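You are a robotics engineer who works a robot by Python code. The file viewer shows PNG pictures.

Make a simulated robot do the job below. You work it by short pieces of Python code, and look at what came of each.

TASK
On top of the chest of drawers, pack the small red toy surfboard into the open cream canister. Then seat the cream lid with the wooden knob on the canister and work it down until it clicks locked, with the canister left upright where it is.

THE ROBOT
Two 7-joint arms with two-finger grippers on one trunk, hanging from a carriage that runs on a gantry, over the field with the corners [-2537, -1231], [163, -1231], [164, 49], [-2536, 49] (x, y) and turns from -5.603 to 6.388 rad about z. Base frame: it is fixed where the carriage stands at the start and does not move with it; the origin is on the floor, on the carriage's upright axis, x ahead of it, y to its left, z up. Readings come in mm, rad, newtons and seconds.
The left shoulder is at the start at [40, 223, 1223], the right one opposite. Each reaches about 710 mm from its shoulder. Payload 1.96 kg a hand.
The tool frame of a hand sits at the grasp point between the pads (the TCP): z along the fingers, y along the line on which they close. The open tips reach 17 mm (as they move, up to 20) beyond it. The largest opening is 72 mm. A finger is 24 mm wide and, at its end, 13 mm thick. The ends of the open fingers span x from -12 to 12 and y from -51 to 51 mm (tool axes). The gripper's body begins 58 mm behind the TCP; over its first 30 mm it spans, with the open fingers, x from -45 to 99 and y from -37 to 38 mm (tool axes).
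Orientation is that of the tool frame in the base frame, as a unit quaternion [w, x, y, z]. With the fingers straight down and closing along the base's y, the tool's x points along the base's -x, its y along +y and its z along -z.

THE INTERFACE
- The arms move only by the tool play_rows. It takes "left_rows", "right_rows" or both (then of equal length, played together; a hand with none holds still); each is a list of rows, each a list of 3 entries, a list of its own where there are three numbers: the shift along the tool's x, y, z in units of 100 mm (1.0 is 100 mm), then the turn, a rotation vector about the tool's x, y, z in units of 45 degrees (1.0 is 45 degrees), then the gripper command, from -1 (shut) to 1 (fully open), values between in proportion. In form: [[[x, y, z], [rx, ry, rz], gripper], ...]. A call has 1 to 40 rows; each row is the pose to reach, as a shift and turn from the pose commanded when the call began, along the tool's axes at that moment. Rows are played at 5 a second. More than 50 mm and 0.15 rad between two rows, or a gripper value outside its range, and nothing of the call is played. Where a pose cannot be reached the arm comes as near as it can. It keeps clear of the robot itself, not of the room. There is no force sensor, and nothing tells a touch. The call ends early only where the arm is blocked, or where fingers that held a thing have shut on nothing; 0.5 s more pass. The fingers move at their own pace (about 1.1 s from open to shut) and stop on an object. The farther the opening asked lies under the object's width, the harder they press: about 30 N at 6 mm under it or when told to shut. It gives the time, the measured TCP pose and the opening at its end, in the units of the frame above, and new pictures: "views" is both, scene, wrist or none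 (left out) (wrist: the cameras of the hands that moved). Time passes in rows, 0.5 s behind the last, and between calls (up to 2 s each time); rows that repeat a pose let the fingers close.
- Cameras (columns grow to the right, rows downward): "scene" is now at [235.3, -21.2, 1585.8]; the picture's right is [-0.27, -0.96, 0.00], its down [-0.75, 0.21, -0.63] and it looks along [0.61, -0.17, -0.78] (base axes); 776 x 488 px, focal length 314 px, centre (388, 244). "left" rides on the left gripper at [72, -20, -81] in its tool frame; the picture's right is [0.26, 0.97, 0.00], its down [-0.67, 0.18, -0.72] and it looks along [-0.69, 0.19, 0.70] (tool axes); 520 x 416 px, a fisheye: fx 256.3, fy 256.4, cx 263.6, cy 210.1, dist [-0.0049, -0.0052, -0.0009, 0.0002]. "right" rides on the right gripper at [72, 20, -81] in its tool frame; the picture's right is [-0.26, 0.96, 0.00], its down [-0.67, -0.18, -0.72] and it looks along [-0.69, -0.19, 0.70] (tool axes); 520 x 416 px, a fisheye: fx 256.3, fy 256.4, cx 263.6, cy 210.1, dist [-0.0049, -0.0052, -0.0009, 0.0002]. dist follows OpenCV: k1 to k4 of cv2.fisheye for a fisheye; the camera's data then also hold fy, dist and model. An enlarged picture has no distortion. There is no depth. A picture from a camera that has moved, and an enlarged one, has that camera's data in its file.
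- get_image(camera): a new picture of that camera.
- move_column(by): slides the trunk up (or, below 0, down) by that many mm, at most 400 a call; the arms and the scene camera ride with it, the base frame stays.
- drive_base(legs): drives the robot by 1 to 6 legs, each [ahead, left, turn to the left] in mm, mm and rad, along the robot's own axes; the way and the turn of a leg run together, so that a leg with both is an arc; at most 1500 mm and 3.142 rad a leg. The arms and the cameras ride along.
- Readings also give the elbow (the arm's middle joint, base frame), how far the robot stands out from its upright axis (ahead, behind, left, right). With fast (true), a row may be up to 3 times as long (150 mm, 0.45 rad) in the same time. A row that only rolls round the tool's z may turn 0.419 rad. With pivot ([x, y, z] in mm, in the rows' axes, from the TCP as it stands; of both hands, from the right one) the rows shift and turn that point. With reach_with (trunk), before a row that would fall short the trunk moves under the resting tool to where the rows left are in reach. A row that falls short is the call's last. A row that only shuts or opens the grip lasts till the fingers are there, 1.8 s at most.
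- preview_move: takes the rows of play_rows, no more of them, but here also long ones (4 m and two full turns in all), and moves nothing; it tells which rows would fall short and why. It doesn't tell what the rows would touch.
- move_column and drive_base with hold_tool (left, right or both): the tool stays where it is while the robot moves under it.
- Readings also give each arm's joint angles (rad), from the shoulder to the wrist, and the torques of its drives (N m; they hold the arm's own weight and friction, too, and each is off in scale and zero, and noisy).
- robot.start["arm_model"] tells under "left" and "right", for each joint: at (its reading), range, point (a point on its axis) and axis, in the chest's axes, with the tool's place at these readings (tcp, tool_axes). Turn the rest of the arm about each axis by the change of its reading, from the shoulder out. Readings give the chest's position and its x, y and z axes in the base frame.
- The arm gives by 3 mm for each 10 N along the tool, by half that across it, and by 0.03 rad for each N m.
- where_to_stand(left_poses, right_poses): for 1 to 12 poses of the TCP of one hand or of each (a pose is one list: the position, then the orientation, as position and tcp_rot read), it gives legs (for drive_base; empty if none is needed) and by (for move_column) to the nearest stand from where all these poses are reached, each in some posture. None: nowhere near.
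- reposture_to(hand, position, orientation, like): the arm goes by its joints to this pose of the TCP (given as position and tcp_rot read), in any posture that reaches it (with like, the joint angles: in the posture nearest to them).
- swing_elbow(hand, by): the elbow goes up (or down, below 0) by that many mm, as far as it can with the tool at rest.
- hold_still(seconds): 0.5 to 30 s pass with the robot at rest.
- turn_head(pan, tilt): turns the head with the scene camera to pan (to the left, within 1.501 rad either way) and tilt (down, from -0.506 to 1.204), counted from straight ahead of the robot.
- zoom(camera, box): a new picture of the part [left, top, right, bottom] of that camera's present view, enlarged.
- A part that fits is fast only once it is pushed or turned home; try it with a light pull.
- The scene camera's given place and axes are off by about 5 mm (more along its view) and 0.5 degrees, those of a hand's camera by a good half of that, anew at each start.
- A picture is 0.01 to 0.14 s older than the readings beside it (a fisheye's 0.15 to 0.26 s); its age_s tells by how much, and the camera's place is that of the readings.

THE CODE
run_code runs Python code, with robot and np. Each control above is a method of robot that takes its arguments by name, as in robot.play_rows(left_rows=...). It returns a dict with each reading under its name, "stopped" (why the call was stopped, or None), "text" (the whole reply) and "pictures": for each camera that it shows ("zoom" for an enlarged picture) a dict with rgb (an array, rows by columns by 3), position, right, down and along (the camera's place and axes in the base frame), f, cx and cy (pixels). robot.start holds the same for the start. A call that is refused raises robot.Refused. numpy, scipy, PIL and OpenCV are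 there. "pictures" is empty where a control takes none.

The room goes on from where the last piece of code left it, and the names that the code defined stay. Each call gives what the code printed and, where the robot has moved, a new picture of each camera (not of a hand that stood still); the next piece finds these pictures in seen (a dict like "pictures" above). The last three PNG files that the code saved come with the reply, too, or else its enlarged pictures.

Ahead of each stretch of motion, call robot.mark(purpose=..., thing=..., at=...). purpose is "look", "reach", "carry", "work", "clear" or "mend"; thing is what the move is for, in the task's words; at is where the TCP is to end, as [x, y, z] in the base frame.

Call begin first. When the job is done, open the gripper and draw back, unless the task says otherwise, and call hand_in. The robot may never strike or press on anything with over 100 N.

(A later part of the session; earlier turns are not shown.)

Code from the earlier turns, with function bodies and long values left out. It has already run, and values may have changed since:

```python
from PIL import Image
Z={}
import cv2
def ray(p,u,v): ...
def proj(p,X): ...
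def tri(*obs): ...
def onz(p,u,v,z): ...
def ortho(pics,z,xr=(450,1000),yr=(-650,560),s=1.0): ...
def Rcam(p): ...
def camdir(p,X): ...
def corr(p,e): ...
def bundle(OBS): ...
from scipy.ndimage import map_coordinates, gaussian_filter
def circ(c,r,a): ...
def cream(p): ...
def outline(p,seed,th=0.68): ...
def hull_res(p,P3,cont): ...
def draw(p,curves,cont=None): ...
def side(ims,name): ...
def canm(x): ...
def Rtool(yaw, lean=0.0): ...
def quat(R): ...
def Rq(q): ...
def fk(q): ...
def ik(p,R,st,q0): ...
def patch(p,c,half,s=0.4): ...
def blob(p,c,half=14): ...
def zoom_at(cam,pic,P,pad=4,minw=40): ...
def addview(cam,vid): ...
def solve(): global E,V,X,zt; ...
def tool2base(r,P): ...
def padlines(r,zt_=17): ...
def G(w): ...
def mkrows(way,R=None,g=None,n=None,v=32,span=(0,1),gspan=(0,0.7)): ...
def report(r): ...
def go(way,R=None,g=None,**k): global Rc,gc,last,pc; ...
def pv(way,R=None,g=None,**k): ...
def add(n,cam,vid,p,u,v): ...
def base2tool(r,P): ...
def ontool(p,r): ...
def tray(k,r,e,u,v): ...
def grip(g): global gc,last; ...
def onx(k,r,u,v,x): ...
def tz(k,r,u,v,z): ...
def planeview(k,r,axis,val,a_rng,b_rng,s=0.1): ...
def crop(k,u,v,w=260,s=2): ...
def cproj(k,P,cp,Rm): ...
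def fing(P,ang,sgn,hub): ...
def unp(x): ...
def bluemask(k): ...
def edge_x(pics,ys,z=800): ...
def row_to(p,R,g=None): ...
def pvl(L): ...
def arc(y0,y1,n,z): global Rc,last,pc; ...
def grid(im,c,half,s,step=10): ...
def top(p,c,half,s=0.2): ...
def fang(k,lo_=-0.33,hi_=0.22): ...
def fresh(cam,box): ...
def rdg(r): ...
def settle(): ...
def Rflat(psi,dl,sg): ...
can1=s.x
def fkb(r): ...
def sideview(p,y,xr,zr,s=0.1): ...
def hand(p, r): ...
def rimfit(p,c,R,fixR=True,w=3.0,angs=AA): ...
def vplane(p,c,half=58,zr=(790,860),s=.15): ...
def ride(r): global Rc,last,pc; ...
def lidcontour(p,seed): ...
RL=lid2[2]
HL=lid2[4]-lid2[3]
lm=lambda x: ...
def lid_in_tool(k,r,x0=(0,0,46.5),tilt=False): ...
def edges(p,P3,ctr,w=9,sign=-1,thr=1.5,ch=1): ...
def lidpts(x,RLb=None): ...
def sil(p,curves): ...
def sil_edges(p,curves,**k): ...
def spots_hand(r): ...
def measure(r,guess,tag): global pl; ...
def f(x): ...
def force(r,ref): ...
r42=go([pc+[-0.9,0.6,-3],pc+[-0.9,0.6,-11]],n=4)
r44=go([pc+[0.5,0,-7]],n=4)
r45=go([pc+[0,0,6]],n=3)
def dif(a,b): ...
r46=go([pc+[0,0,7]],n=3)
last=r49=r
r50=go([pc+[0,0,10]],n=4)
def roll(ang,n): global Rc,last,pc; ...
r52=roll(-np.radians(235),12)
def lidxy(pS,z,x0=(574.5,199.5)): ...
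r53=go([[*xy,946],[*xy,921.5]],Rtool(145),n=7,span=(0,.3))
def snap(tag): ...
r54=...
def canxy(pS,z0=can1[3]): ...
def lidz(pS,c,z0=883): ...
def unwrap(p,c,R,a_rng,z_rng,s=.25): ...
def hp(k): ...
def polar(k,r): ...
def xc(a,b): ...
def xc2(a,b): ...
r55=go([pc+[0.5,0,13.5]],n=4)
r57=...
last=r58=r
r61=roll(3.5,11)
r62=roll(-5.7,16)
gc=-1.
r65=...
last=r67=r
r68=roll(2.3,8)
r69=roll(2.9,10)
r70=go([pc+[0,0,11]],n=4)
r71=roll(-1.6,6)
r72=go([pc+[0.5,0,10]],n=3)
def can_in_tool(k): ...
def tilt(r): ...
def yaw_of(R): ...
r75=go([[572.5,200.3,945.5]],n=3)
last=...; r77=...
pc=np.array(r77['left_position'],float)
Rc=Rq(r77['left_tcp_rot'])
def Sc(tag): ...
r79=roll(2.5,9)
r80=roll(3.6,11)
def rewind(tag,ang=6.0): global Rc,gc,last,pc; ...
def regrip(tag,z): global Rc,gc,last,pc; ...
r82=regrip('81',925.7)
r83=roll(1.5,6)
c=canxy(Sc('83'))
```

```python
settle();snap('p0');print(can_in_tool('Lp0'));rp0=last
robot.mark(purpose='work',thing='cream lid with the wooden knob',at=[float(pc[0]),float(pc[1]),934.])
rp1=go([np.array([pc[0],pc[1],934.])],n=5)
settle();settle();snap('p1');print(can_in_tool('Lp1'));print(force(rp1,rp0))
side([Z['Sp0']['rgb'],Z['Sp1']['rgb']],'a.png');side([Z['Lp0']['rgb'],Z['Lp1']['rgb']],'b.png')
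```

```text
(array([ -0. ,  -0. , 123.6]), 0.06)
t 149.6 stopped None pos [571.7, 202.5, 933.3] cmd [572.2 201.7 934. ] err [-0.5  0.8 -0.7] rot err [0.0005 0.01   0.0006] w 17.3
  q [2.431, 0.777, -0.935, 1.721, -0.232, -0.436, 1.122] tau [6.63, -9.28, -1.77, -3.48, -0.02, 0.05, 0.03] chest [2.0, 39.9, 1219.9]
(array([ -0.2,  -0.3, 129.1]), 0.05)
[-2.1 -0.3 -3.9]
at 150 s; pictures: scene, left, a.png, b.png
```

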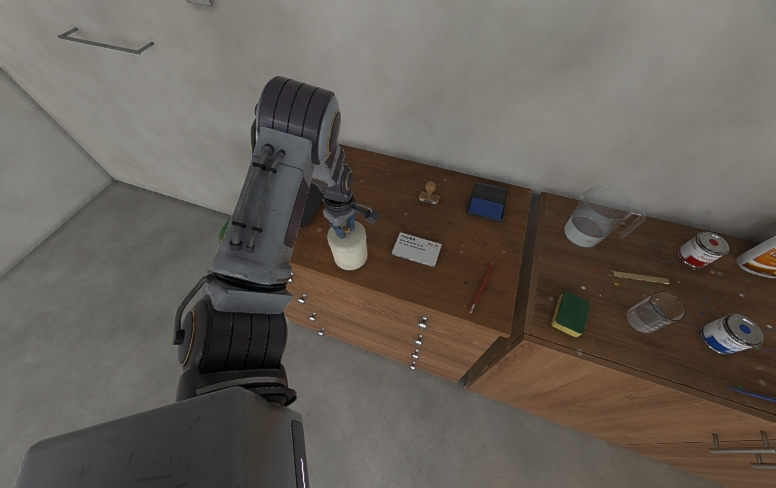

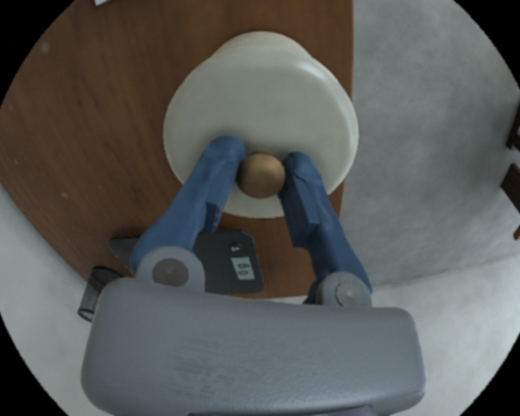

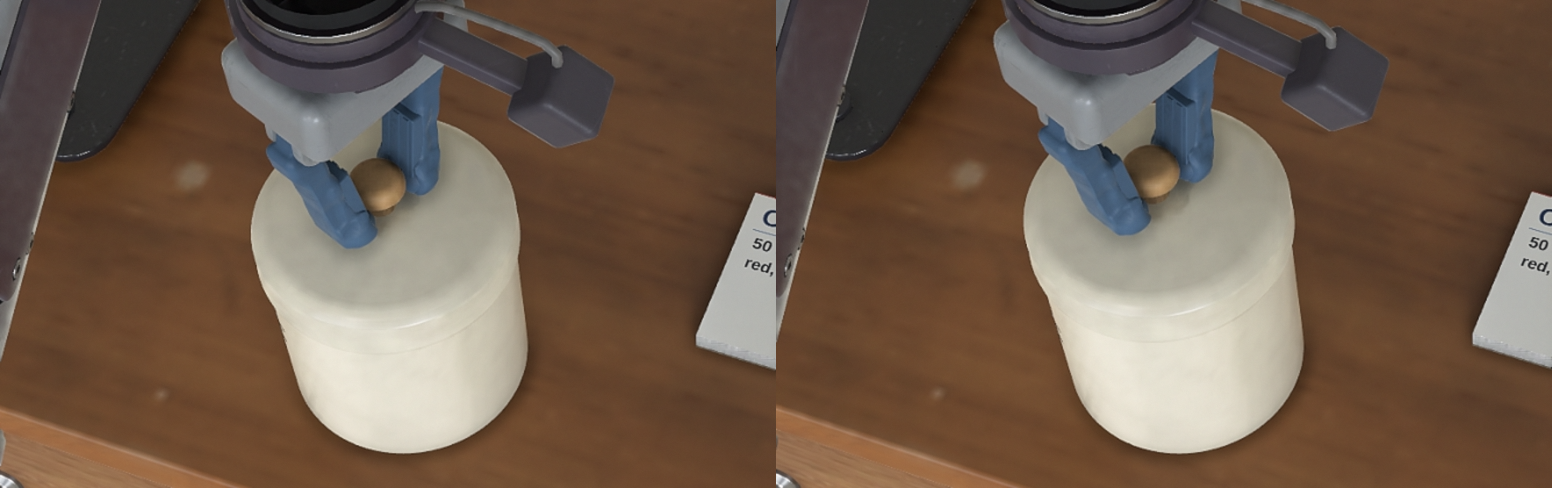

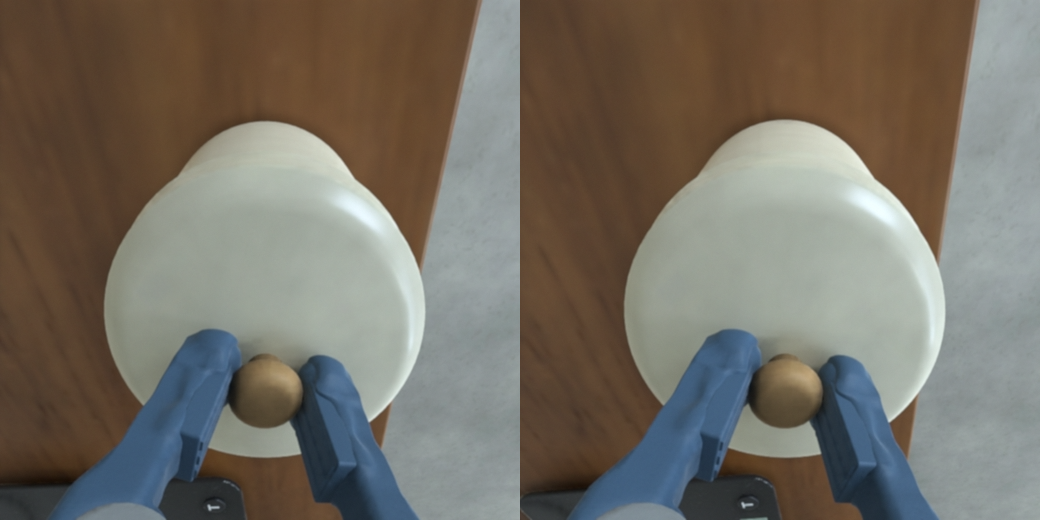

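```python
rs=sorted([(v['t'],k,v) for k,v in list(globals().items()) if isinstance(v,dict) and 't' in v and 'left_position' in v],key=lambda x:(x[0],x[1]))
for t,k,v in rs:
    if t<55: continue
    R=Rq(v['left_tcp_rot']);yaw=np.degrees(np.arctan2(-R[1,0],-R[0,0]))
    print(t,k,v['left_position'],'yaw %.1f'%yaw,'tilt',np.degrees(R[:2,2]).round(1),'w',v['left_gripper_width'],v['stopped'] and v['stopped'][:30],v['left_joint torques'])
print(list(Z.keys()))
```

```text
56.5 r33 [556.0, 198.6, 996.7] yaw -90.3 tilt [23.5 -0.1] w 2.9 None [5.74, -8.44, -2.88, -3.18, 0.05, 0.51, 0.01]
58.3 r34 [570.2, 197.7, 891.1] yaw -90.3 tilt [23.5 -0.1] w 2.9 None [6.58, -6.6, -2.21, -2.52, -0.03, 0.39, 0.0]
61.9 r35 [609.4, 214.2, 957.8] yaw -90.3 tilt [ 0.2 -0.1] w 42.4 None [6.37, -8.15, -1.43, -4.62, 0.07, -0.03, 0.05]
66.2 r36 [838.6, 258.3, 879.0] yaw -90.4 tilt [0.4 0.1] w 42.4 None [6.1, 1.7, -0.88, -4.78, -0.07, 0.1, 0.04]
67.7 r37 [835.1, 257.2, 846.1] yaw -90.0 tilt [-0.2 -0.2] w 35.1 None [6.07, 7.3, -0.71, -4.85, -0.05, 0.12, 0.03]
68.7 r38 [835.0, 257.2, 845.9] yaw -90.0 tilt [ 0.  -0.2] w 17.4 None [5.74, 7.49, -0.43, -5.25, 0.02, 0.03, 0.01]
71.2 r39 [726.5, 199.1, 966.5] yaw -89.8 tilt [0.2 0. ] w 17.4 None [7.0, -8.53, -2.94, -2.85, -0.03, 0.07, 0.0]
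72.8 r40 [577.4, 199.7, 966.8] yaw -89.8 tilt [0. 0.] w 17.4 None [6.51, -8.36, -2.98, -2.9, 0.04, 0.11, -0.02]
74.9 r41 [574.7, 197.2, 945.8] yaw -89.8 tilt [0. 0.] w 17.4 None [6.37, -7.47, -2.54, -2.95, 0.02, -0.03, 0.05]
76.0 r42 [574.5, 197.8, 933.4] yaw -89.8 tilt [0. 0.] w 17.4 None [6.38, -7.05, -2.65, -2.85, 0.04, 0.11, 0.01]
77.4 r43 [574.6, 198.3, 926.2] yaw -89.8 tilt [ 0.  -0.2] w 17.4 None [3.42, -3.21, -0.85, -1.36, 0.41, 1.04, 0.0]
78.7 r44 [574.6, 198.3, 926.2] yaw -89.8 tilt [ 0.2 -0.2] w 17.4 stopped in row 4 (left hand):  [6.16, -7.18, -2.32, -2.03, 0.04, -0.12, 0.0]
79.4 r45 [573.8, 197.2, 929.6] yaw -90.0 tilt [-0.1 -0.2] w 17.4 None [7.22, -7.73, -3.07, -2.87, -0.06, -0.03, 0.06]
80.8 r46 [572.6, 197.1, 939.2] yaw -89.8 tilt [-0.1 -0.1] w 17.4 None [6.64, -7.38, -2.7, -2.72, -0.07, -0.01, 0.0]
82.1 r47 [573.3, 198.3, 967.7] yaw -89.8 tilt [-0.2 -0.3] w 17.4 None [7.01, -7.65, -3.05, -3.24, -0.02, -0.04, 0.05]
83.2 r48 [572.3, 196.1, 943.2] yaw -89.8 tilt [-0.2 -0. ] w 17.4 None [6.42, -7.28, -2.76, -3.05, 0.04, 0.11, -0.01]
85.0 r49 [573.5, 197.8, 925.3] yaw -89.8 tilt [ 0.2 -0.2] w 16.8 stopped in row 7 (left hand):  [6.36, -6.96, -2.48, -2.93, 0.11, 0.27, 0.06]
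86.2 r50 [573.4, 197.2, 936.9] yaw -89.7 tilt [0.5 0. ] w 16.8 None [7.24, -7.85, -3.11, -2.47, -0.07, -0.03, -0.02]
87.3 r51 [571.8, 197.4, 953.4] yaw -89.7 tilt [0.5 0. ] w 16.8 None [7.21, -7.83, -3.15, -3.07, -0.07, -0.01, 0.05]
90.1 r52 [572.8, 198.1, 951.5] yaw 144.7 tilt [0.3 0.3] w 16.8 None [5.96, -10.53, 0.13, -3.32, 0.06, -0.01, 0.05]
91.8 r53 [571.9, 198.9, 927.0] yaw 145.2 tilt [0.1 0.2] w 16.8 None [4.02, -6.96, -0.51, -2.11, -0.01, 0.72, -0.01]
94.2 r54 [572.9, 199.8, 925.9] yaw 30.6 tilt [0.3 0.1] w 16.8 None [4.29, -4.23, -1.63, -1.01, -0.2, -0.13, -0.17]
95.6 r55 [572.4, 199.8, 935.8] yaw 30.5 tilt [ 0.3 -0.1] w 16.8 None [7.12, -8.03, -3.04, -2.47, -0.1, 0.01, 0.0]
96.6 r56 [572.8, 199.7, 926.4] yaw 30.5 tilt [0.2 0.1] w 16.8 None [5.19, -5.37, -1.79, -2.08, 0.21, 0.66, -0.02]
98.9 r57 [574.3, 199.4, 926.4] yaw 144.3 tilt [-0.1  0.1] w 16.8 None [3.86, -6.57, -0.36, -1.7, 0.28, 0.3, 0.22]
100.7 r58 [573.2, 199.1, 945.6] yaw 145.0 tilt [-0.1  0.1] w 16.8 None [5.29, -10.47, 0.13, -3.01, -0.05, 0.12, -0.03]
101.8 r59 [573.8, 199.0, 927.5] yaw 145.1 tilt [-0.2  0.2] w 16.8 None [5.79, -10.44, 0.21, -2.58, -0.17, 0.18, -0.03]
104.0 r60 [573.9, 198.6, 927.5] yaw 7.2 tilt [0.3 0. ] w 16.8 None [5.61, -5.84, -3.36, -1.11, 0.01, -0.25, -0.06]
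106.9 r61 [573.4, 200.2, 926.8] yaw 166.7 tilt [-0.1 -0.1] w 16.8 None [7.08, -0.09, -5.48, -0.54, -0.03, -0.04, -0.04]
112.1 r62 [571.4, 199.5, 928.4] yaw 133.6 tilt [ 0. -0.] w 33.3 None [5.89, -11.42, 0.24, -2.71, 0.02, 0.09, 0.06]
113.1 r63 [572.0, 200.3, 927.1] yaw 133.3 tilt [-0.1  0. ] w 33.3 None [2.83, -5.15, 0.16, -1.83, -0.32, 1.02, 0.01]
113.9 r64 [572.0, 200.2, 927.5] yaw 133.3 tilt [-0.2  0.2] w 33.3 stopped in row 2 (left hand):  [4.81, -9.43, 0.61, -1.53, -0.16, -0.13, 0.03]
115.5 r65 [571.8, 198.3, 927.2] yaw 133.3 tilt [-0.2  0.2] w 17.1 None [5.15, -9.95, 0.58, -2.58, -0.14, 0.1, 0.01]
116.6 r66 [571.4, 198.3, 927.2] yaw 107.8 tilt [-0.1  0.3] w 17.1 None [4.94, -9.64, 0.09, -2.47, -0.23, -0.13, -0.04]
117.4 r67 [572.7, 198.9, 927.1] yaw 107.8 tilt [-0.1  0.5] w 16.6 stopped in row 1 (left hand):  [6.02, -8.59, 0.24, -2.14, -0.5, -0.19, -0.06]
120.0 r68 [574.5, 198.5, 924.4] yaw -24.0 tilt [-0.3  0.2] w 16.6 None [6.3, -5.89, -3.24, -1.52, -0.13, -0.08, -0.04]
120.5 r [574.6, 198.4, 924.4] yaw -24.1 tilt [-0.2  0. ] w 16.6 None [5.25, -4.63, -2.07, -1.2, 0.07, 0.12, -0.06]
122.9 r69 [574.0, 198.6, 924.4] yaw 169.8 tilt [-0.3  0.1] w 16.6 None [5.91, -0.11, -4.03, -0.11, 0.09, -0.03, -0.16]
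124.1 r70 [572.5, 198.5, 932.5] yaw 169.8 tilt [-0.3  0.3] w 16.6 None [8.39, -0.61, -6.06, -0.73, 0.05, 0.07, 0.05]
125.8 r71 [571.7, 199.3, 932.3] yaw -98.4 tilt [-0.4  0.3] w 16.6 None [7.56, -4.26, -4.65, -1.25, -0.18, -0.1, 0.05]
126.9 r72 [572.9, 197.2, 944.2] yaw -98.4 tilt [-0.4  0.1] w 16.6 None [8.05, -4.36, -5.32, -1.43, -0.01, 0.04, -0.03]
126.9 r_ [572.9, 197.2, 944.2] yaw -98.4 tilt [-0.4  0.1] w 16.6 None [8.05, -4.36, -5.32, -1.43, -0.01, 0.04, -0.03]
127.9 r73 [572.1, 197.8, 959.5] yaw -98.6 tilt [0.  0.3] w 16.6 None [8.21, -3.85, -5.57, -2.0, -0.07, -0.03, 0.04]
131.1 r74 [572.5, 197.9, 959.5] yaw 159.9 tilt [0.  0.1] w 16.6 None [4.87, -10.88, 0.73, -3.48, 0.08, -0.03, 0.05]
132.0 r75 [571.3, 199.8, 944.8] yaw 159.7 tilt [ 0. -0.] w 16.6 None [5.22, -10.89, 0.51, -3.12, -0.07, 0.13, 0.0]
133.5 r76 [571.5, 199.8, 925.6] yaw 159.7 tilt [-0.1  0. ] w 16.6 None [2.73, -5.32, 0.36, -2.54, -0.27, 1.2, 0.0]
134.4 r77 [571.5, 199.7, 925.7] yaw 159.7 tilt [ 0. -0.] w 16.6 the arm was blocked; the comma [4.9, -9.97, 0.87, -2.35, -0.14, -0.02, -0.01]
134.9 r78 [571.5, 199.7, 925.7] yaw 159.7 tilt [ 0. -0.] w 16.6 None [4.28, -8.76, 0.66, -2.06, -0.12, -0.09, 0.01]
137.1 r79 [570.6, 200.5, 925.6] yaw 16.3 tilt [-0.   0.1] w 16.6 None [5.74, -6.16, -2.44, -1.8, -0.28, -0.42, -0.1]
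139.8 r80 [570.7, 200.4, 925.8] yaw 170.2 tilt [-0.1  0.2] w 16.6 None [6.51, -1.03, -4.5, -0.11, -0.02, 0.05, -0.16]
146.7 r82 [570.8, 200.7, 926.0] yaw 154.0 tilt [-0.1  0. ] w 17.3 None [4.4, -9.6, 0.77, -2.98, -0.12, 0.19, 0.0]
148.4 r83 [570.8, 202.8, 926.3] yaw 68.2 tilt [-0.1  0.1] w 17.3 None [5.03, -8.43, -1.3, -1.9, -0.07, 0.03, -0.14]
148.4 rp0 [570.8, 202.8, 926.3] yaw 68.2 tilt [-0.1  0.1] w 17.3 None [5.03, -8.43, -1.3, -1.9, -0.07, 0.03, -0.14]
149.6 last [571.7, 202.5, 933.3] yaw 68.1 tilt [-0.6  0. ] w 17.3 None [6.63, -9.28, -1.77, -3.48, -0.02, 0.05, 0.03]
149.6 rp1 [571.7, 202.5, 933.3] yaw 68.1 tilt [-0.6  0. ] w 17.3 None [6.63, -9.28, -1.77, -3.48, -0.02, 0.05, 0.03]
['can', 'lid', 'surf', 'Lcan', 'Llid', 'Rsurf', 'Lsurf', 'Sscale', 'Lscale', 'L1surf', 'S1surf', 'f72a', 'f72b', 'fS', 'L2surf', 'S2surf', 'f46a', 'f46b', 'L3surf', 'S3surf', 'L4surf', 'f12', 'S4surf', 'L5surf', 'f36b', 'f36a', 'L6surf', 'L7surf', 'f11', 'hubL', 'hubR', 'Sedge', 'Ledge', 'L8surf', 'S8', 'L9surf', 'L10', 'L11', 'L12', 'S12', 'L13', 'L14', 'L15', 'L16', 'L17', 'L18', 'S19', 'L19', 'L20', 'L21', 'L22', 'L23', 'L24', 'L25', 'L25z', 'L25w', 'L26', 'L27', 'L27z', 'L28', 'can4', 'lid4', 'surf4', 'L30', 'S30', 'L30z', 'L31', 'L32', 'S32', 'L33', 'S33', 'L33lid', 'L33can', 'L33b', 'S33b', 'L34', 'S34', 'L35', 'S35', 'L35can', 'L35lid', 'L36', 'L38', 'S38', 'L40', 'L40z', 'S40', 'L41', 'S41', 'L42', 'S42', 'L43', 'S43', 'L44', 'S44', 'S45', 'L45', 'S46', 'L46', 'L48', 'S48', 'L49', 'S49', 'S50', 'L50', 'L52', 'S52', 'L52z', 'S53', 'L53', 'S54', 'L54', 'S55', 'L55', 'S57', 'L57', 'S58', 'L58', 'S60', 'L60', 'S61', 'L61', 'S63', 'L63', 'S64', 'L64', 'S65', 'L65', 'S66', 'L66', 'S67', 'L67', 'S68', 'L68', 'S69a', 'L69a', 'S69', 'L69', 'S70', 'L70', 'S71', 'L71', 'S72', 'L72', 'S75',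 'L75', 'S77', 'L77', 'S79', 'L79', 'S80', 'L80', 'S81', 'L81', 'S83', 'L83', 'Sp0', 'Lp0', 'Sp1', 'Lp1']
at 150 s; pictures: none, as the robot has not moved
```

```python
print(RL,HL,can1)
for k in ['42','43','44','45','49','53','54','57','60','61','63','64','65','66','67','68','69a','69','77','79','80','81','83','p0','p1']:
    try:
        c=canxy(Sc(k));print(k,c.round(1),lidz(Sc(k),c), can_in_tool('L'+k))
    except Exception as e: print(k,e)
side([Z['can']['rgb'],Z['lid']['rgb']],'a.png');side([Z['L35can']['rgb'],Z['L35lid']['rgb'],Z['L33can']['rgb']],'b.png');side([Z['S40']['rgb'],Z['S41']['rgb']],'c.png')
```

```text
50.102779477101464 16.60942172668649 [575.8298 199.3442  48.1155 803.7055 896.875 ]
42 [574.6 198.2] [889.08   0.35] (array([ -0.2,   0.3, 132.1]), 0.06)
43 [573.  197.8] [880.68   0.07] (array([  0.2,   0.2, 122.6]), 0.07)
44 [574.5 198.7] [881.17   0.09] (array([  0.1,   0.1, 122.5]), 0.06)
45 [574.  198.4] [884.32   0.22] (array([  0.3,   0.7, 124.7]), 0.06)
49 [573.3 199.2] [881.2    0.17] (array([  0.6,   0.2, 122.1]), 0.07)
53 [571.8 198.8] [880.8   -0.04] (array([  0.1,   0.8, 123.4]), 4.36)
54 [571.  199.4] [880.75   0.11] (array([  0.4,   0.4, 122.5]), 0.05)
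57 [573.5 198.6] [880.9    0.09] (array([  0.1,   0.6, 123.2]), 4.44)
60 [572.9 198.3] [881.01   0.68] (array([ -0.4,  -0.1, 123.6]), 0.05)
61 [574.6 197.5] [882.92  -1.02] (array([  0.4,   0.7, 124.2]), 3.32)
63 [572.7 198.2] [880.93   0.06] (array([  0.6,  -0.2, 123.6]), 4.82)
64 [573.5 198.9] [881.27   0.1 ] (array([  0.6,  -0.3, 123.9]), 4.87)
65 [572.7 197.9] [882.3   -0.37] (array([ -0.4,   0.6, 125.4]), 3.74)
66 [572.5 197.8] [881.52  -0.01] (array([  0.3,  -0.2, 122.9]), 2.12)
67 [572.4 197.5] [881.08  -0.04] (array([  0.5,   0.4, 122. ]), 1.88)
68 [573.5 197.6] [880.1   0.9] (array([ -1.5,  -0.4, 122.5]), 0.05)
69a [573.1 197.3] [880.03   0.86] (array([ -1.6,  -0. , 122.8]), 0.06)
69 [573.3 197.7] [888.13   0.3 ] (array([  1.3,   0.6, 122.2]), 0.05)
77 [573.6 201.2] [882.61   0.05] (array([  0.1,   0.3, 123.3]), 2.2)
79 [572.2 200.5] [881.22   0.76] (array([ -1. ,  -0.2, 122. ]), 0.05)
80 [578.5 196.9] [881.32   1.29] (array([ -0.4,  -0. , 122.3]), 0.06)
81 [572.8 201.1] [881.84   0.09] (array([ -0.1,  -1.8, 127.4]), 0.06)
83 [571.6 202. ] [881.8    0.07] (array([ -0. ,  -0. , 123.6]), 0.06)
p0 [571.6 202. ] [881.8    0.08] (array([ -0. ,  -0. , 123.6]), 0.06)
p1 [571.5 202. ] [889.43   0.07] (array([ -0.2,  -0.3, 129.1]), 0.05)
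at 150 s; pictures: a.png, b.png, c.png
```

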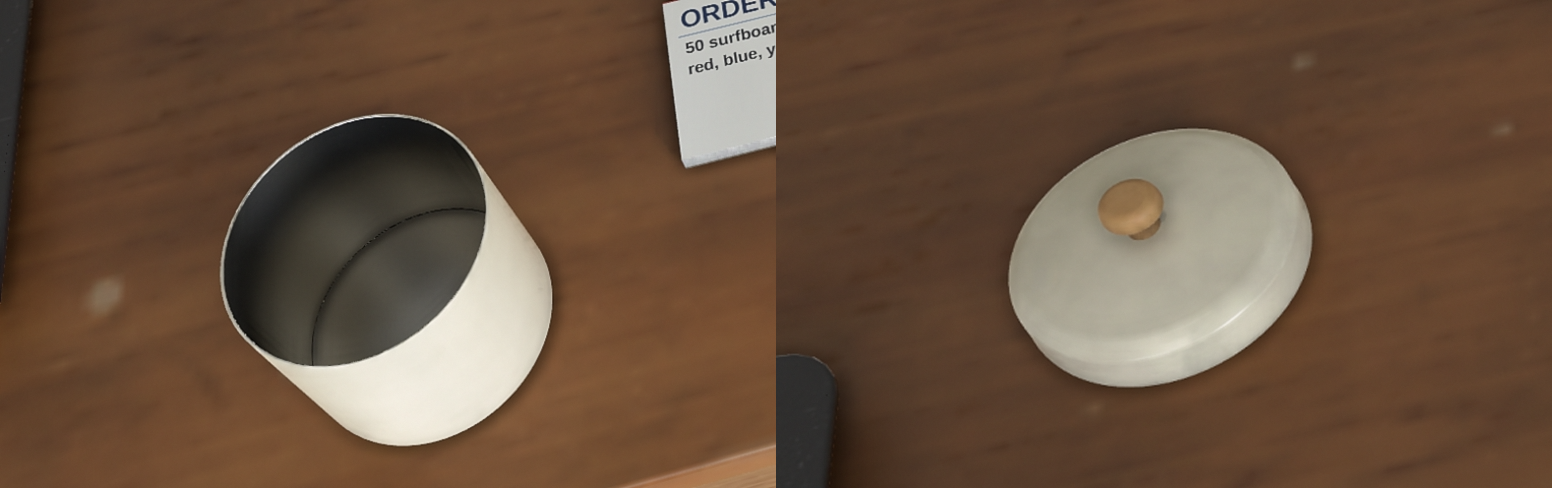

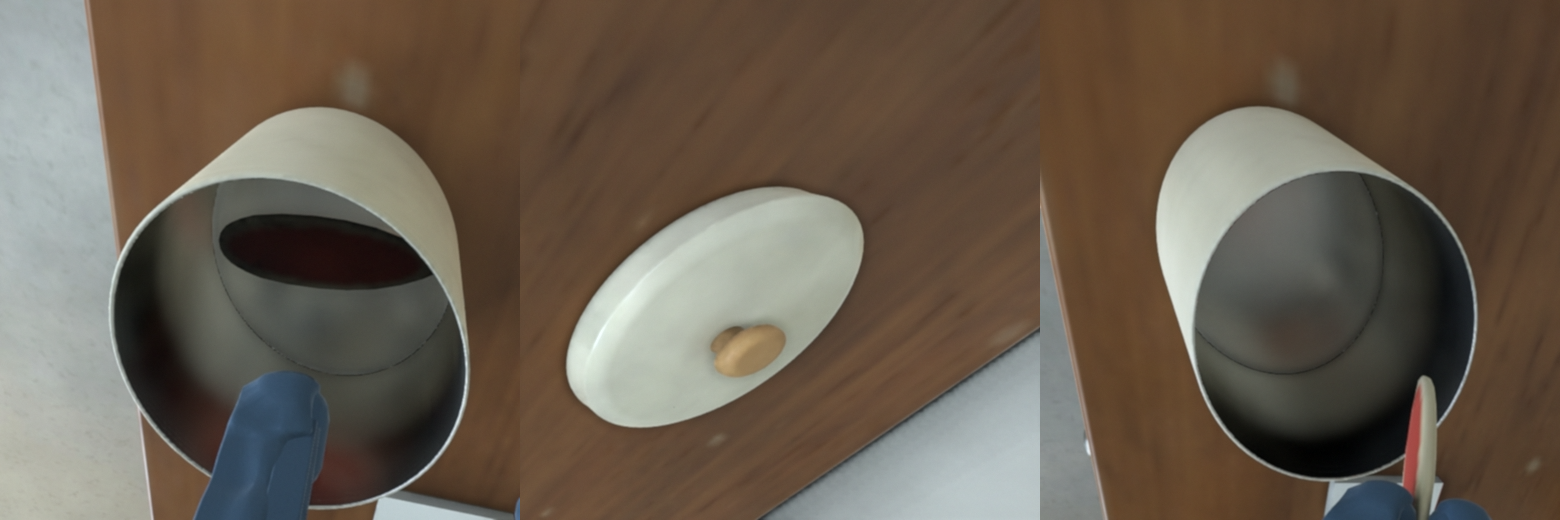

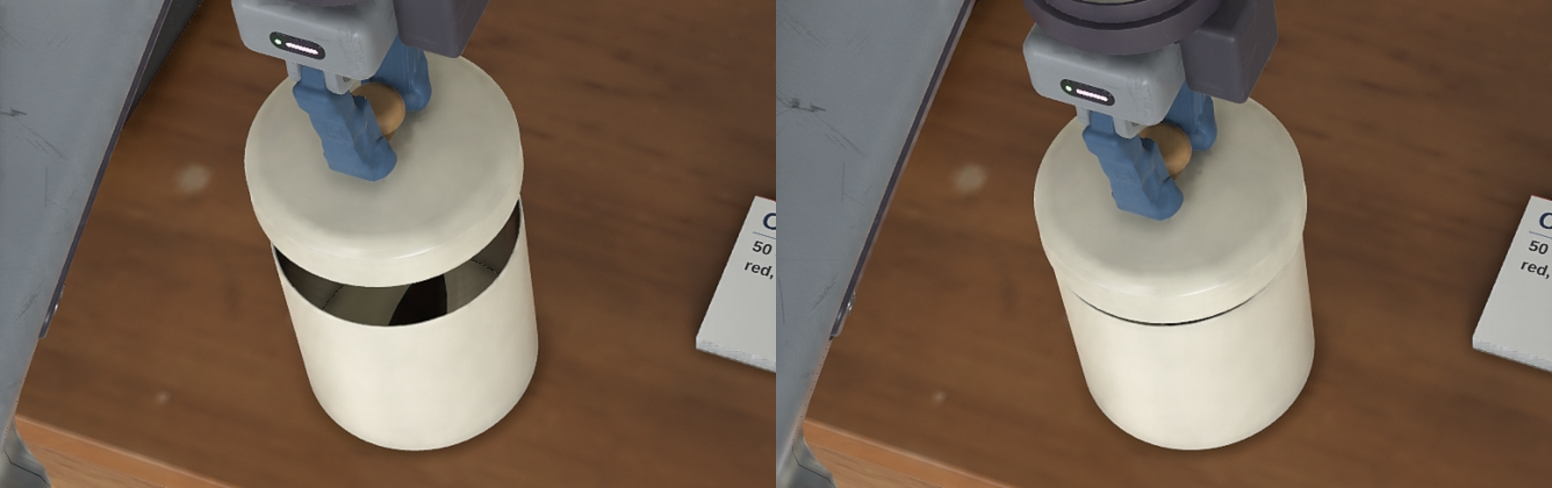

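```python
ims=[]
for k,r_k in [('53',r53),('57',r57),('58',r58),('61',r61),('65',r65),('67',r67),('69',r69),('70',r70),('71',r71),('75',r75),('77',r77),('79',r79),('80',r80),('83',r83)]:
    p=hand(Z['L'+k],r_k);R=Rq(r_k['left_tcp_rot']);yaw=np.degrees(np.arctan2(-R[1,0],-R[0,0]))
    c=tool2base(r_k,[-.3,.5,46.5])[0];a=(yaw+194+300)%360-300;a=int(round(a/10)*10)
    im=unwrap(p,c,48,(a-50,a+50),(825,875));cv2.putText(im,'L'+k,(5,190),0,.7,(0,0,255),2);ims.append(im)
ims+= [np.zeros_like(ims[0])]*(16-len(ims))
Image.fromarray(np.vstack([np.hstack(ims[i:i+4]) for i in range(0,16,4)])).save('a.png')
ims=[]
for k in ['53','54','55','60','68','70','72','79','81','83']:
    im=Z['S'+k]['rgb'][:,200:580].copy();cv2.putText(im,k,(5,470),0,1,(0,255,255),2);ims.append(im)
Image.fromarray(np.vstack([np.hstack(ims[:5]),np.hstack(ims[5:])])).save('b.png')
```

```text
at 150 s; pictures: a.png, b.png
```

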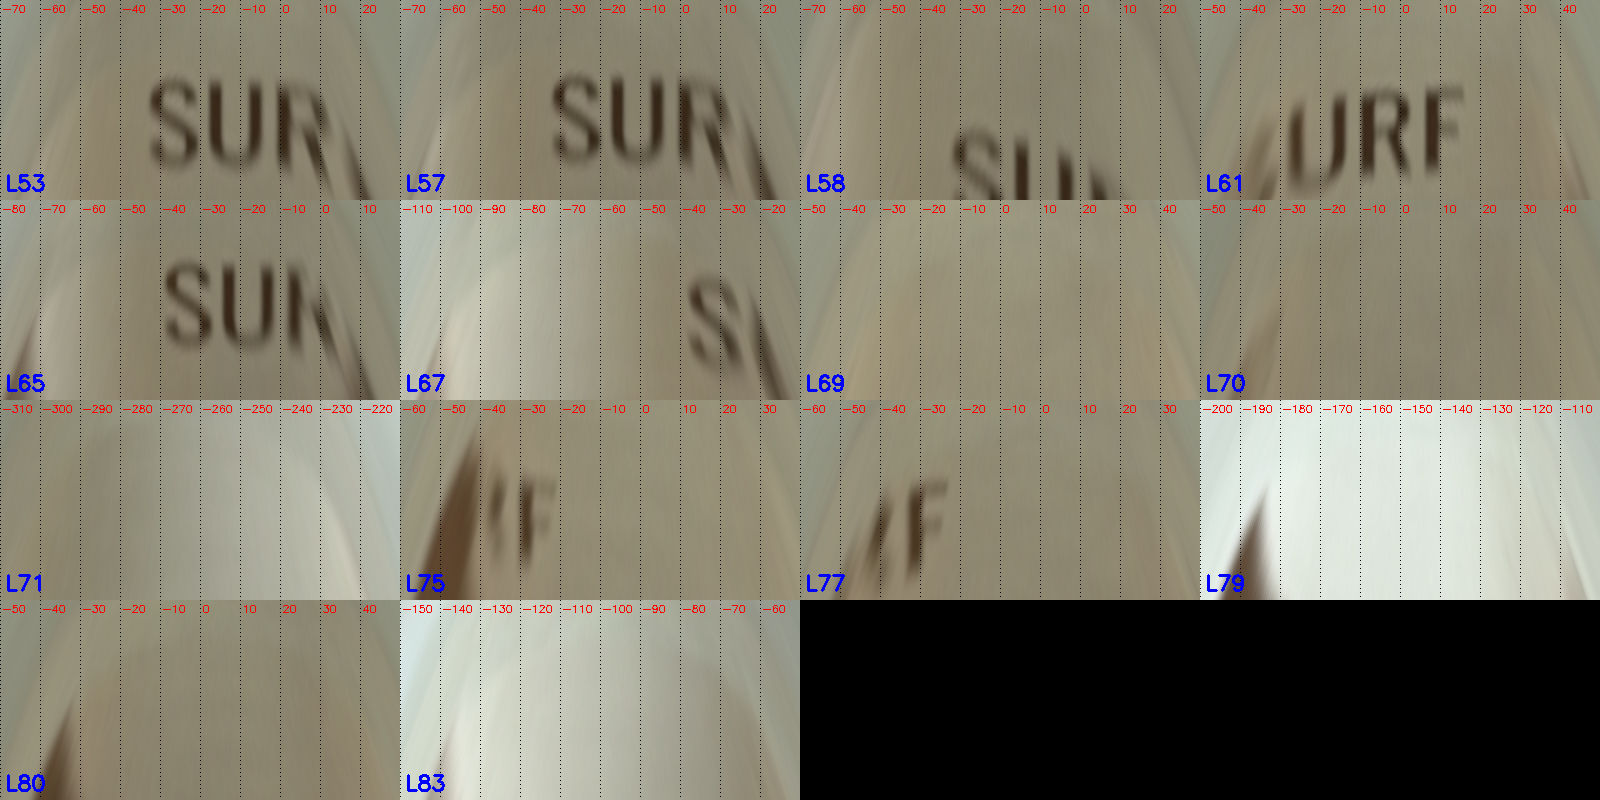

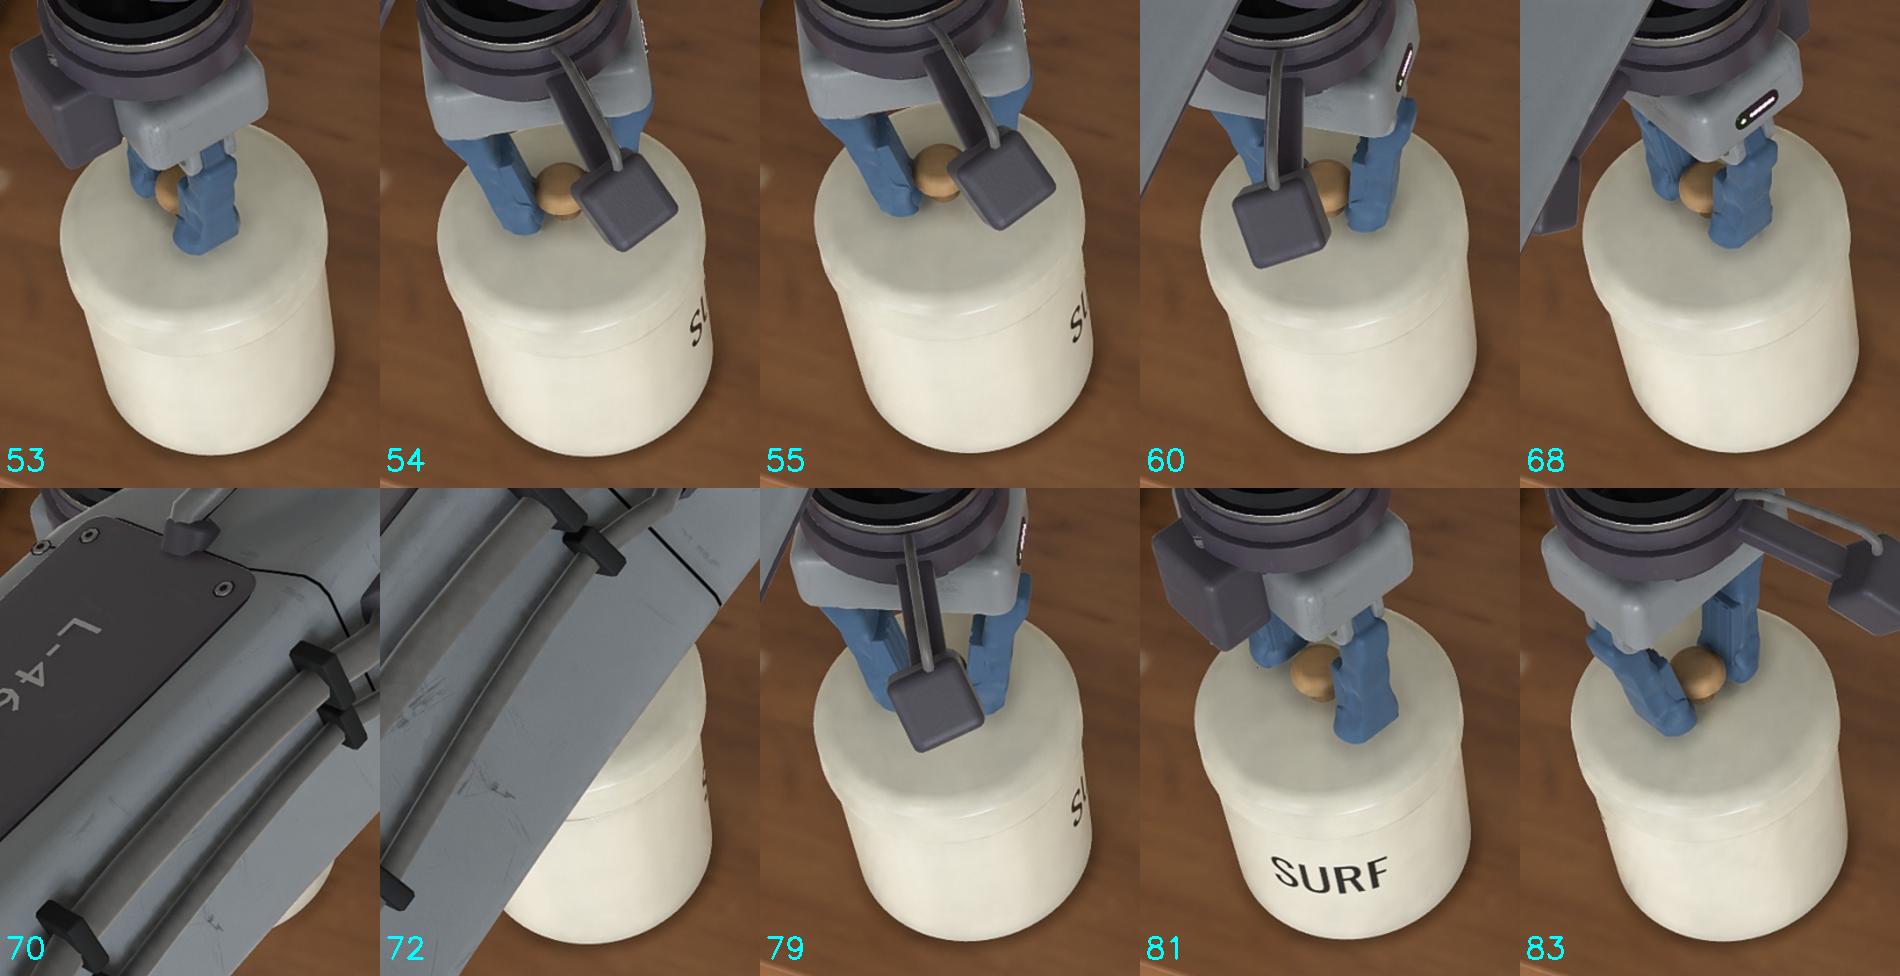

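```python
for k in ['r44','r49','r64','r67','r77']:
    print(k,globals()[k]['stopped'])
print(r44['text'])
for k,ref in [('r43',r42),('r53',r52),('r54',r55),('r56',r55),('r57',r58),('r59',r58),('r63',r62),('r76',r75),('r78',r75),('r82',r75),('r83',rp1)]:
    print(k,force(globals()[k],ref))
print(robot.start['text'])
print([m for m in dir(robot) if not m.startswith('_')])
```

```text
r44 stopped in row 4 (left hand): the arm was blocked; the commanded pose is now the measured one
r49 stopped in row 7 (left hand): the arm was blocked; the commanded pose is now the measured one
r64 stopped in row 2 (left hand): the arm was blocked; the commanded pose is now the measured one
r67 stopped in row 1 (left hand): the arm was blocked; the commanded pose is now the measured one
r77 the arm was blocked; the commanded pose is now the measured one
t: 78.7
left_position: [574.6, 198.3, 926.2]
left_tcp_rot: [0.002, 0.706, 0.708, 0.0]
left_gripper_width: 17.4
left_joint angles: [2.243, 0.714, -0.96, 1.691, -0.456, -0.382, -1.503]
left_joint torques: [6.16, -7.18, -2.32, -2.03, 0.04, -0.12, 0.0]
left_elbow: [451.7, 114.3, 1323.0]
right_position: [-115.7, -529.3, 1126.6]
right_tcp_rot: [0.001, 0.463, 0.887, 0.0]
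right_gripper_width: 71.9
right_joint angles: [2.611, 0.251, -0.478, 1.566, -0.079, -0.995, -0.468]
right_joint torques: [7.78, -5.53, -0.4, -3.83, 0.16, -0.03, 0.01]
right_elbow: [-134.5, -284.3, 1424.1]
left joints allow a turn about the tool's z of: [1.92, -4.887]
trunk travel left (down, up): [-546.0, 294.0]
robot x, y, heading: [4.0, 41.6, -0.963]
stands out: [445.0, 94.0, 608.0, 475.0]
chest position: [2.1, 39.2, 1222.3]
chest axes: [[0.5729, -0.8197, 0.0001], [0.8197, 0.5729, 0.0002], [-0.0002, 0.0, 1.0]]
head pan, tilt: [1.3, 0.981]
stopped in row 4 (left hand): the arm was blocked; the commanded pose is now the measured one
r43 [-3.5 -0.7 21.7]
r53 [-2.  -0.9 14. ]
r54 [-1.3 -0.7 18.2]
r56 [-3.9 -0.7 15.8]
r57 [-1.  -0.4 13.1]
r59 [ 0.9  0.7 -0.9]
r63 [-6.4 -0.1 26.5]
r76 [-6.4 -0.1 23.8]
r78 [0.4 0.7 6.8]
r82 [-1.4  0.3  5.6]
r83 [2.1 0.3 4. ]
t: 0.0
left_position: [323.9, 217.0, 1123.2]
left_tcp_rot: [0.0, 0.001, 1.0, -0.001]
left_gripper_width: 71.7
left_joint angles: [2.957, 0.016, 0.035, 2.194, 0.03, -0.764, 0.01]
left_joint torques: [7.79, 0.2, -0.1, -4.45, 0.0, 0.02, 0.03]
left_elbow: [114.0, 227.2, 1474.9]
right_position: [397.0, -425.1, 1126.8]
right_tcp_rot: [0.0, 0.0, 1.0, 0.0]
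right_gripper_width: 71.9
right_joint angles: [2.609, 0.251, -0.478, 1.566, -0.079, -0.993, -0.468]
right_joint torques: [7.46, -5.08, -0.3, -3.56, 0.09, 0.02, 0.02]
right_elbow: [186.2, -300.2, 1426.2]
trunk travel left (down, up): [-546.0, 294.0]
robot x, y, heading: [0.1, -3.2, -0.001]
stands out: [445.0, 94.0, 275.0, 476.0]
chest position: [0.9, -0.2, 1223.7]
chest axes: [[1.0, 0.0, 0.0], [0.0, 1.0, 0.0], [0.0, 0.0, 1.0]]
head pan, tilt: [-0.274, 0.89]
['Refused', 'start']
at 150 s; pictures: none, as the robot has not moved
```

```python
ims=[]
for k in ['43','49','53','54','57','60','61','65','67','68','69','70','77','79','80','81','83','p1']:
    a=Z['L'+k]['rgb'].astype(float)[150:470,100:430]+1
    c=gaussian_filter(np.log(a[...,2]/a[...,0]),2.5);c=c-cv2.medianBlur(np.clip(c*400+128,0,255).astype(np.uint8),81)/400.+128/400.
    im=np.clip(128+c*5000,0,255).astype(np.uint8);im=np.dstack([im]*3).copy();cv2.putText(im,k,(5,30),0,1,(255,0,0),2);ims.append(im)
Image.fromarray(np.vstack([np.hstack(ims[i:i+6]) for i in range(0,18,6)])).save('a.png')
```

```text
at 150 s; pictures: a.png
```

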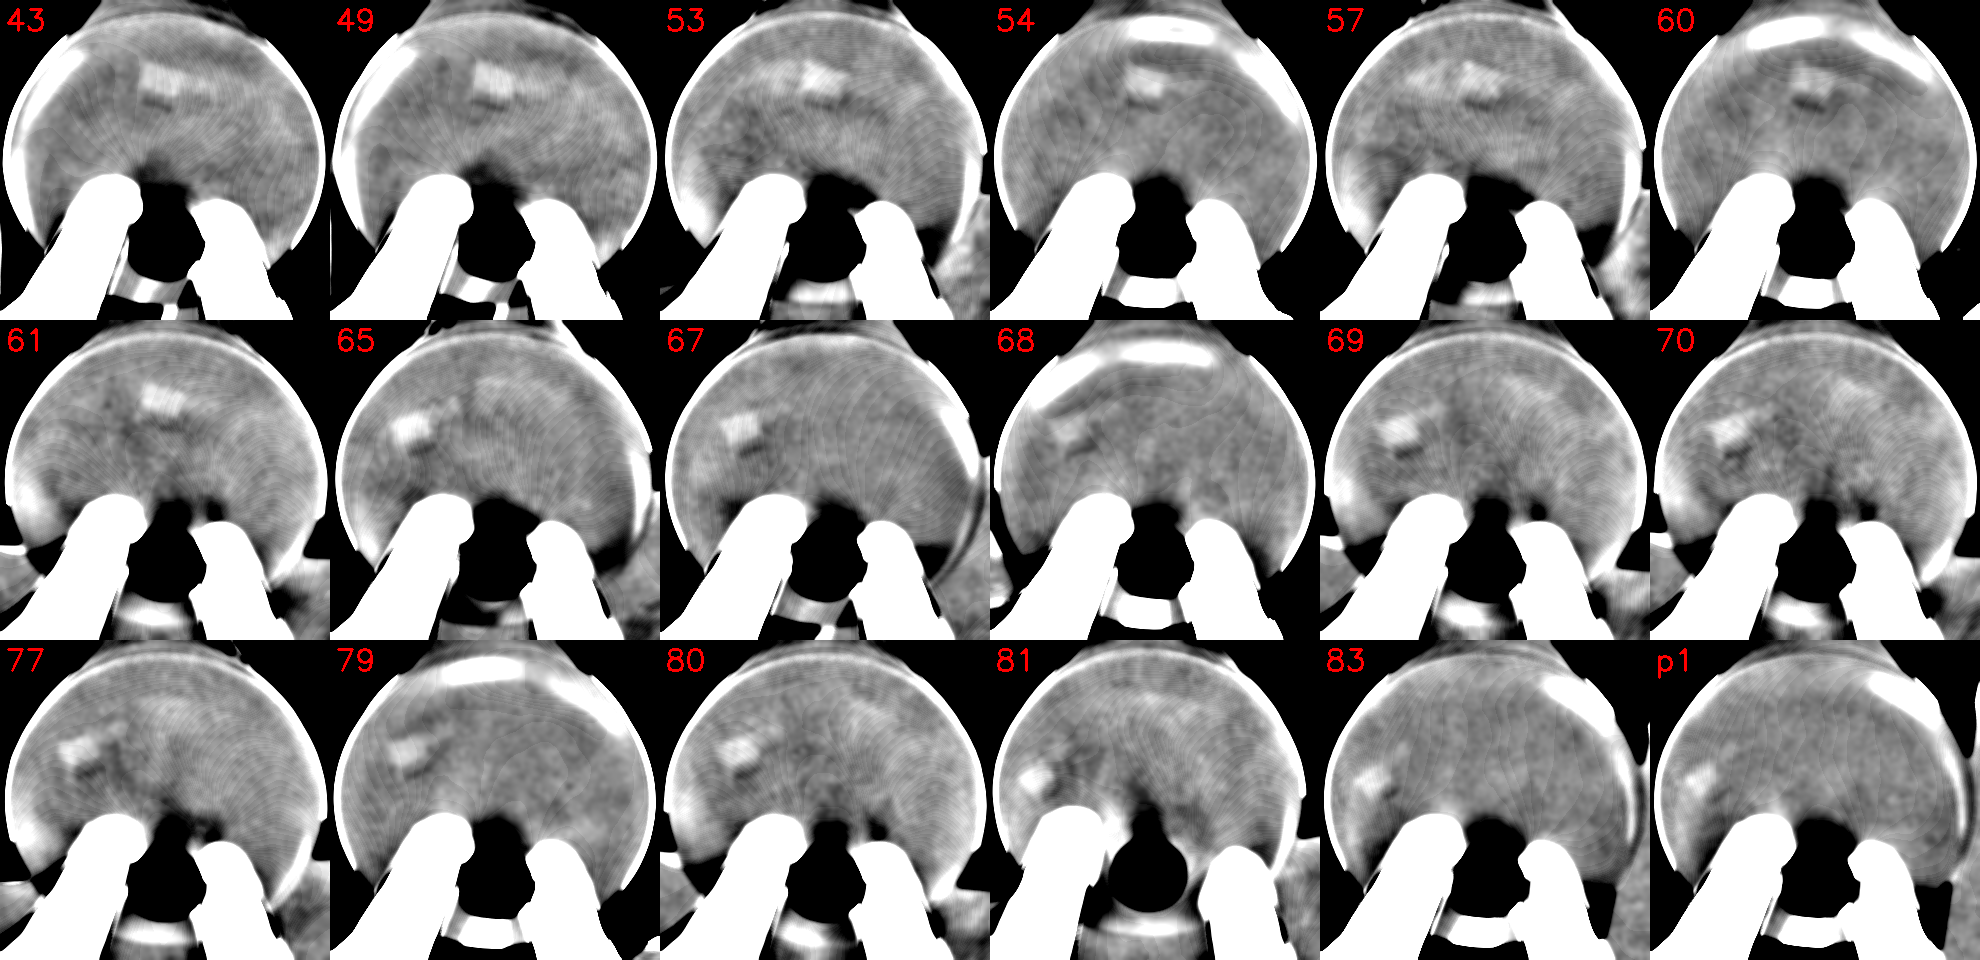

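```python
for k,rk in [('44',r44),('45',r45),('46',r46),('49',r49),('50',r50),('54',r54),('55',r55),('68',r68),('69',r69),('70',r70),('71',r71),('72',r72),('79',r79),('80',r80),('p0',rp0),('p1',rp1)]:
    print(k,rk['left_position'],can_in_tool('L'+k))
Image.fromarray(np.vstack([np.hstack([Z['L'+k]['rgb'] for k in ('68','69','70')]),np.hstack([Z['L'+k]['rgb'] for k in ('71','72','75')])])).save('a.png')
Image.fromarray(np.vstack([np.hstack([Z['S'+k]['rgb'] for k in ('68','69a')]),np.hstack([Z['S'+k]['rgb'] for k in ('71','72')])])).save('b.png')
```

```text
44 [574.6, 198.3, 926.2] (array([  0.1,   0.1, 122.5]), 0.06)
45 [573.8, 197.2, 929.6] (array([  0.3,   0.7, 124.7]), 0.06)
46 [572.6, 197.1, 939.2] (array([  0.9,   1.1, 135.2]), 0.06)
49 [573.5, 197.8, 925.3] (array([  0.6,   0.2, 122.1]), 0.07)
50 [573.4, 197.2, 936.9] (array([  1.2,  -0.5, 132. ]), 0.06)
54 [572.9, 199.8, 925.9] (array([  0.4,   0.4, 122.5]), 0.05)
55 [572.4, 199.8, 935.8] (array([ -0. ,   1. , 131.5]), 0.06)
68 [574.5, 198.5, 924.4] (array([ -1.5,  -0.4, 122.5]), 0.05)
69 [574.0, 198.6, 924.4] (array([  1.3,   0.6, 122.2]), 0.05)
70 [572.5, 198.5, 932.5] (array([  1.1,   0. , 128.8]), 0.05)
71 [571.7, 199.3, 932.3] (array([  0.4,   1.3, 129.5]), 0.07)
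72 [572.9, 197.2, 944.2] (array([  1.1,  -0.6, 138.3]), 0.1)
79 [570.6, 200.5, 925.6] (array([ -1. ,  -0.2, 122. ]), 0.05)
80 [570.7, 200.4, 925.8] (array([ -0.4,  -0. , 122.3]), 0.06)
p0 [570.8, 202.8, 926.3] (array([ -0. ,  -0. , 123.6]), 0.06)
p1 [571.7, 202.5, 933.3] (array([ -0.2,  -0.3, 129.1]), 0.05)
at 150 s; pictures: a.png, b.png
```

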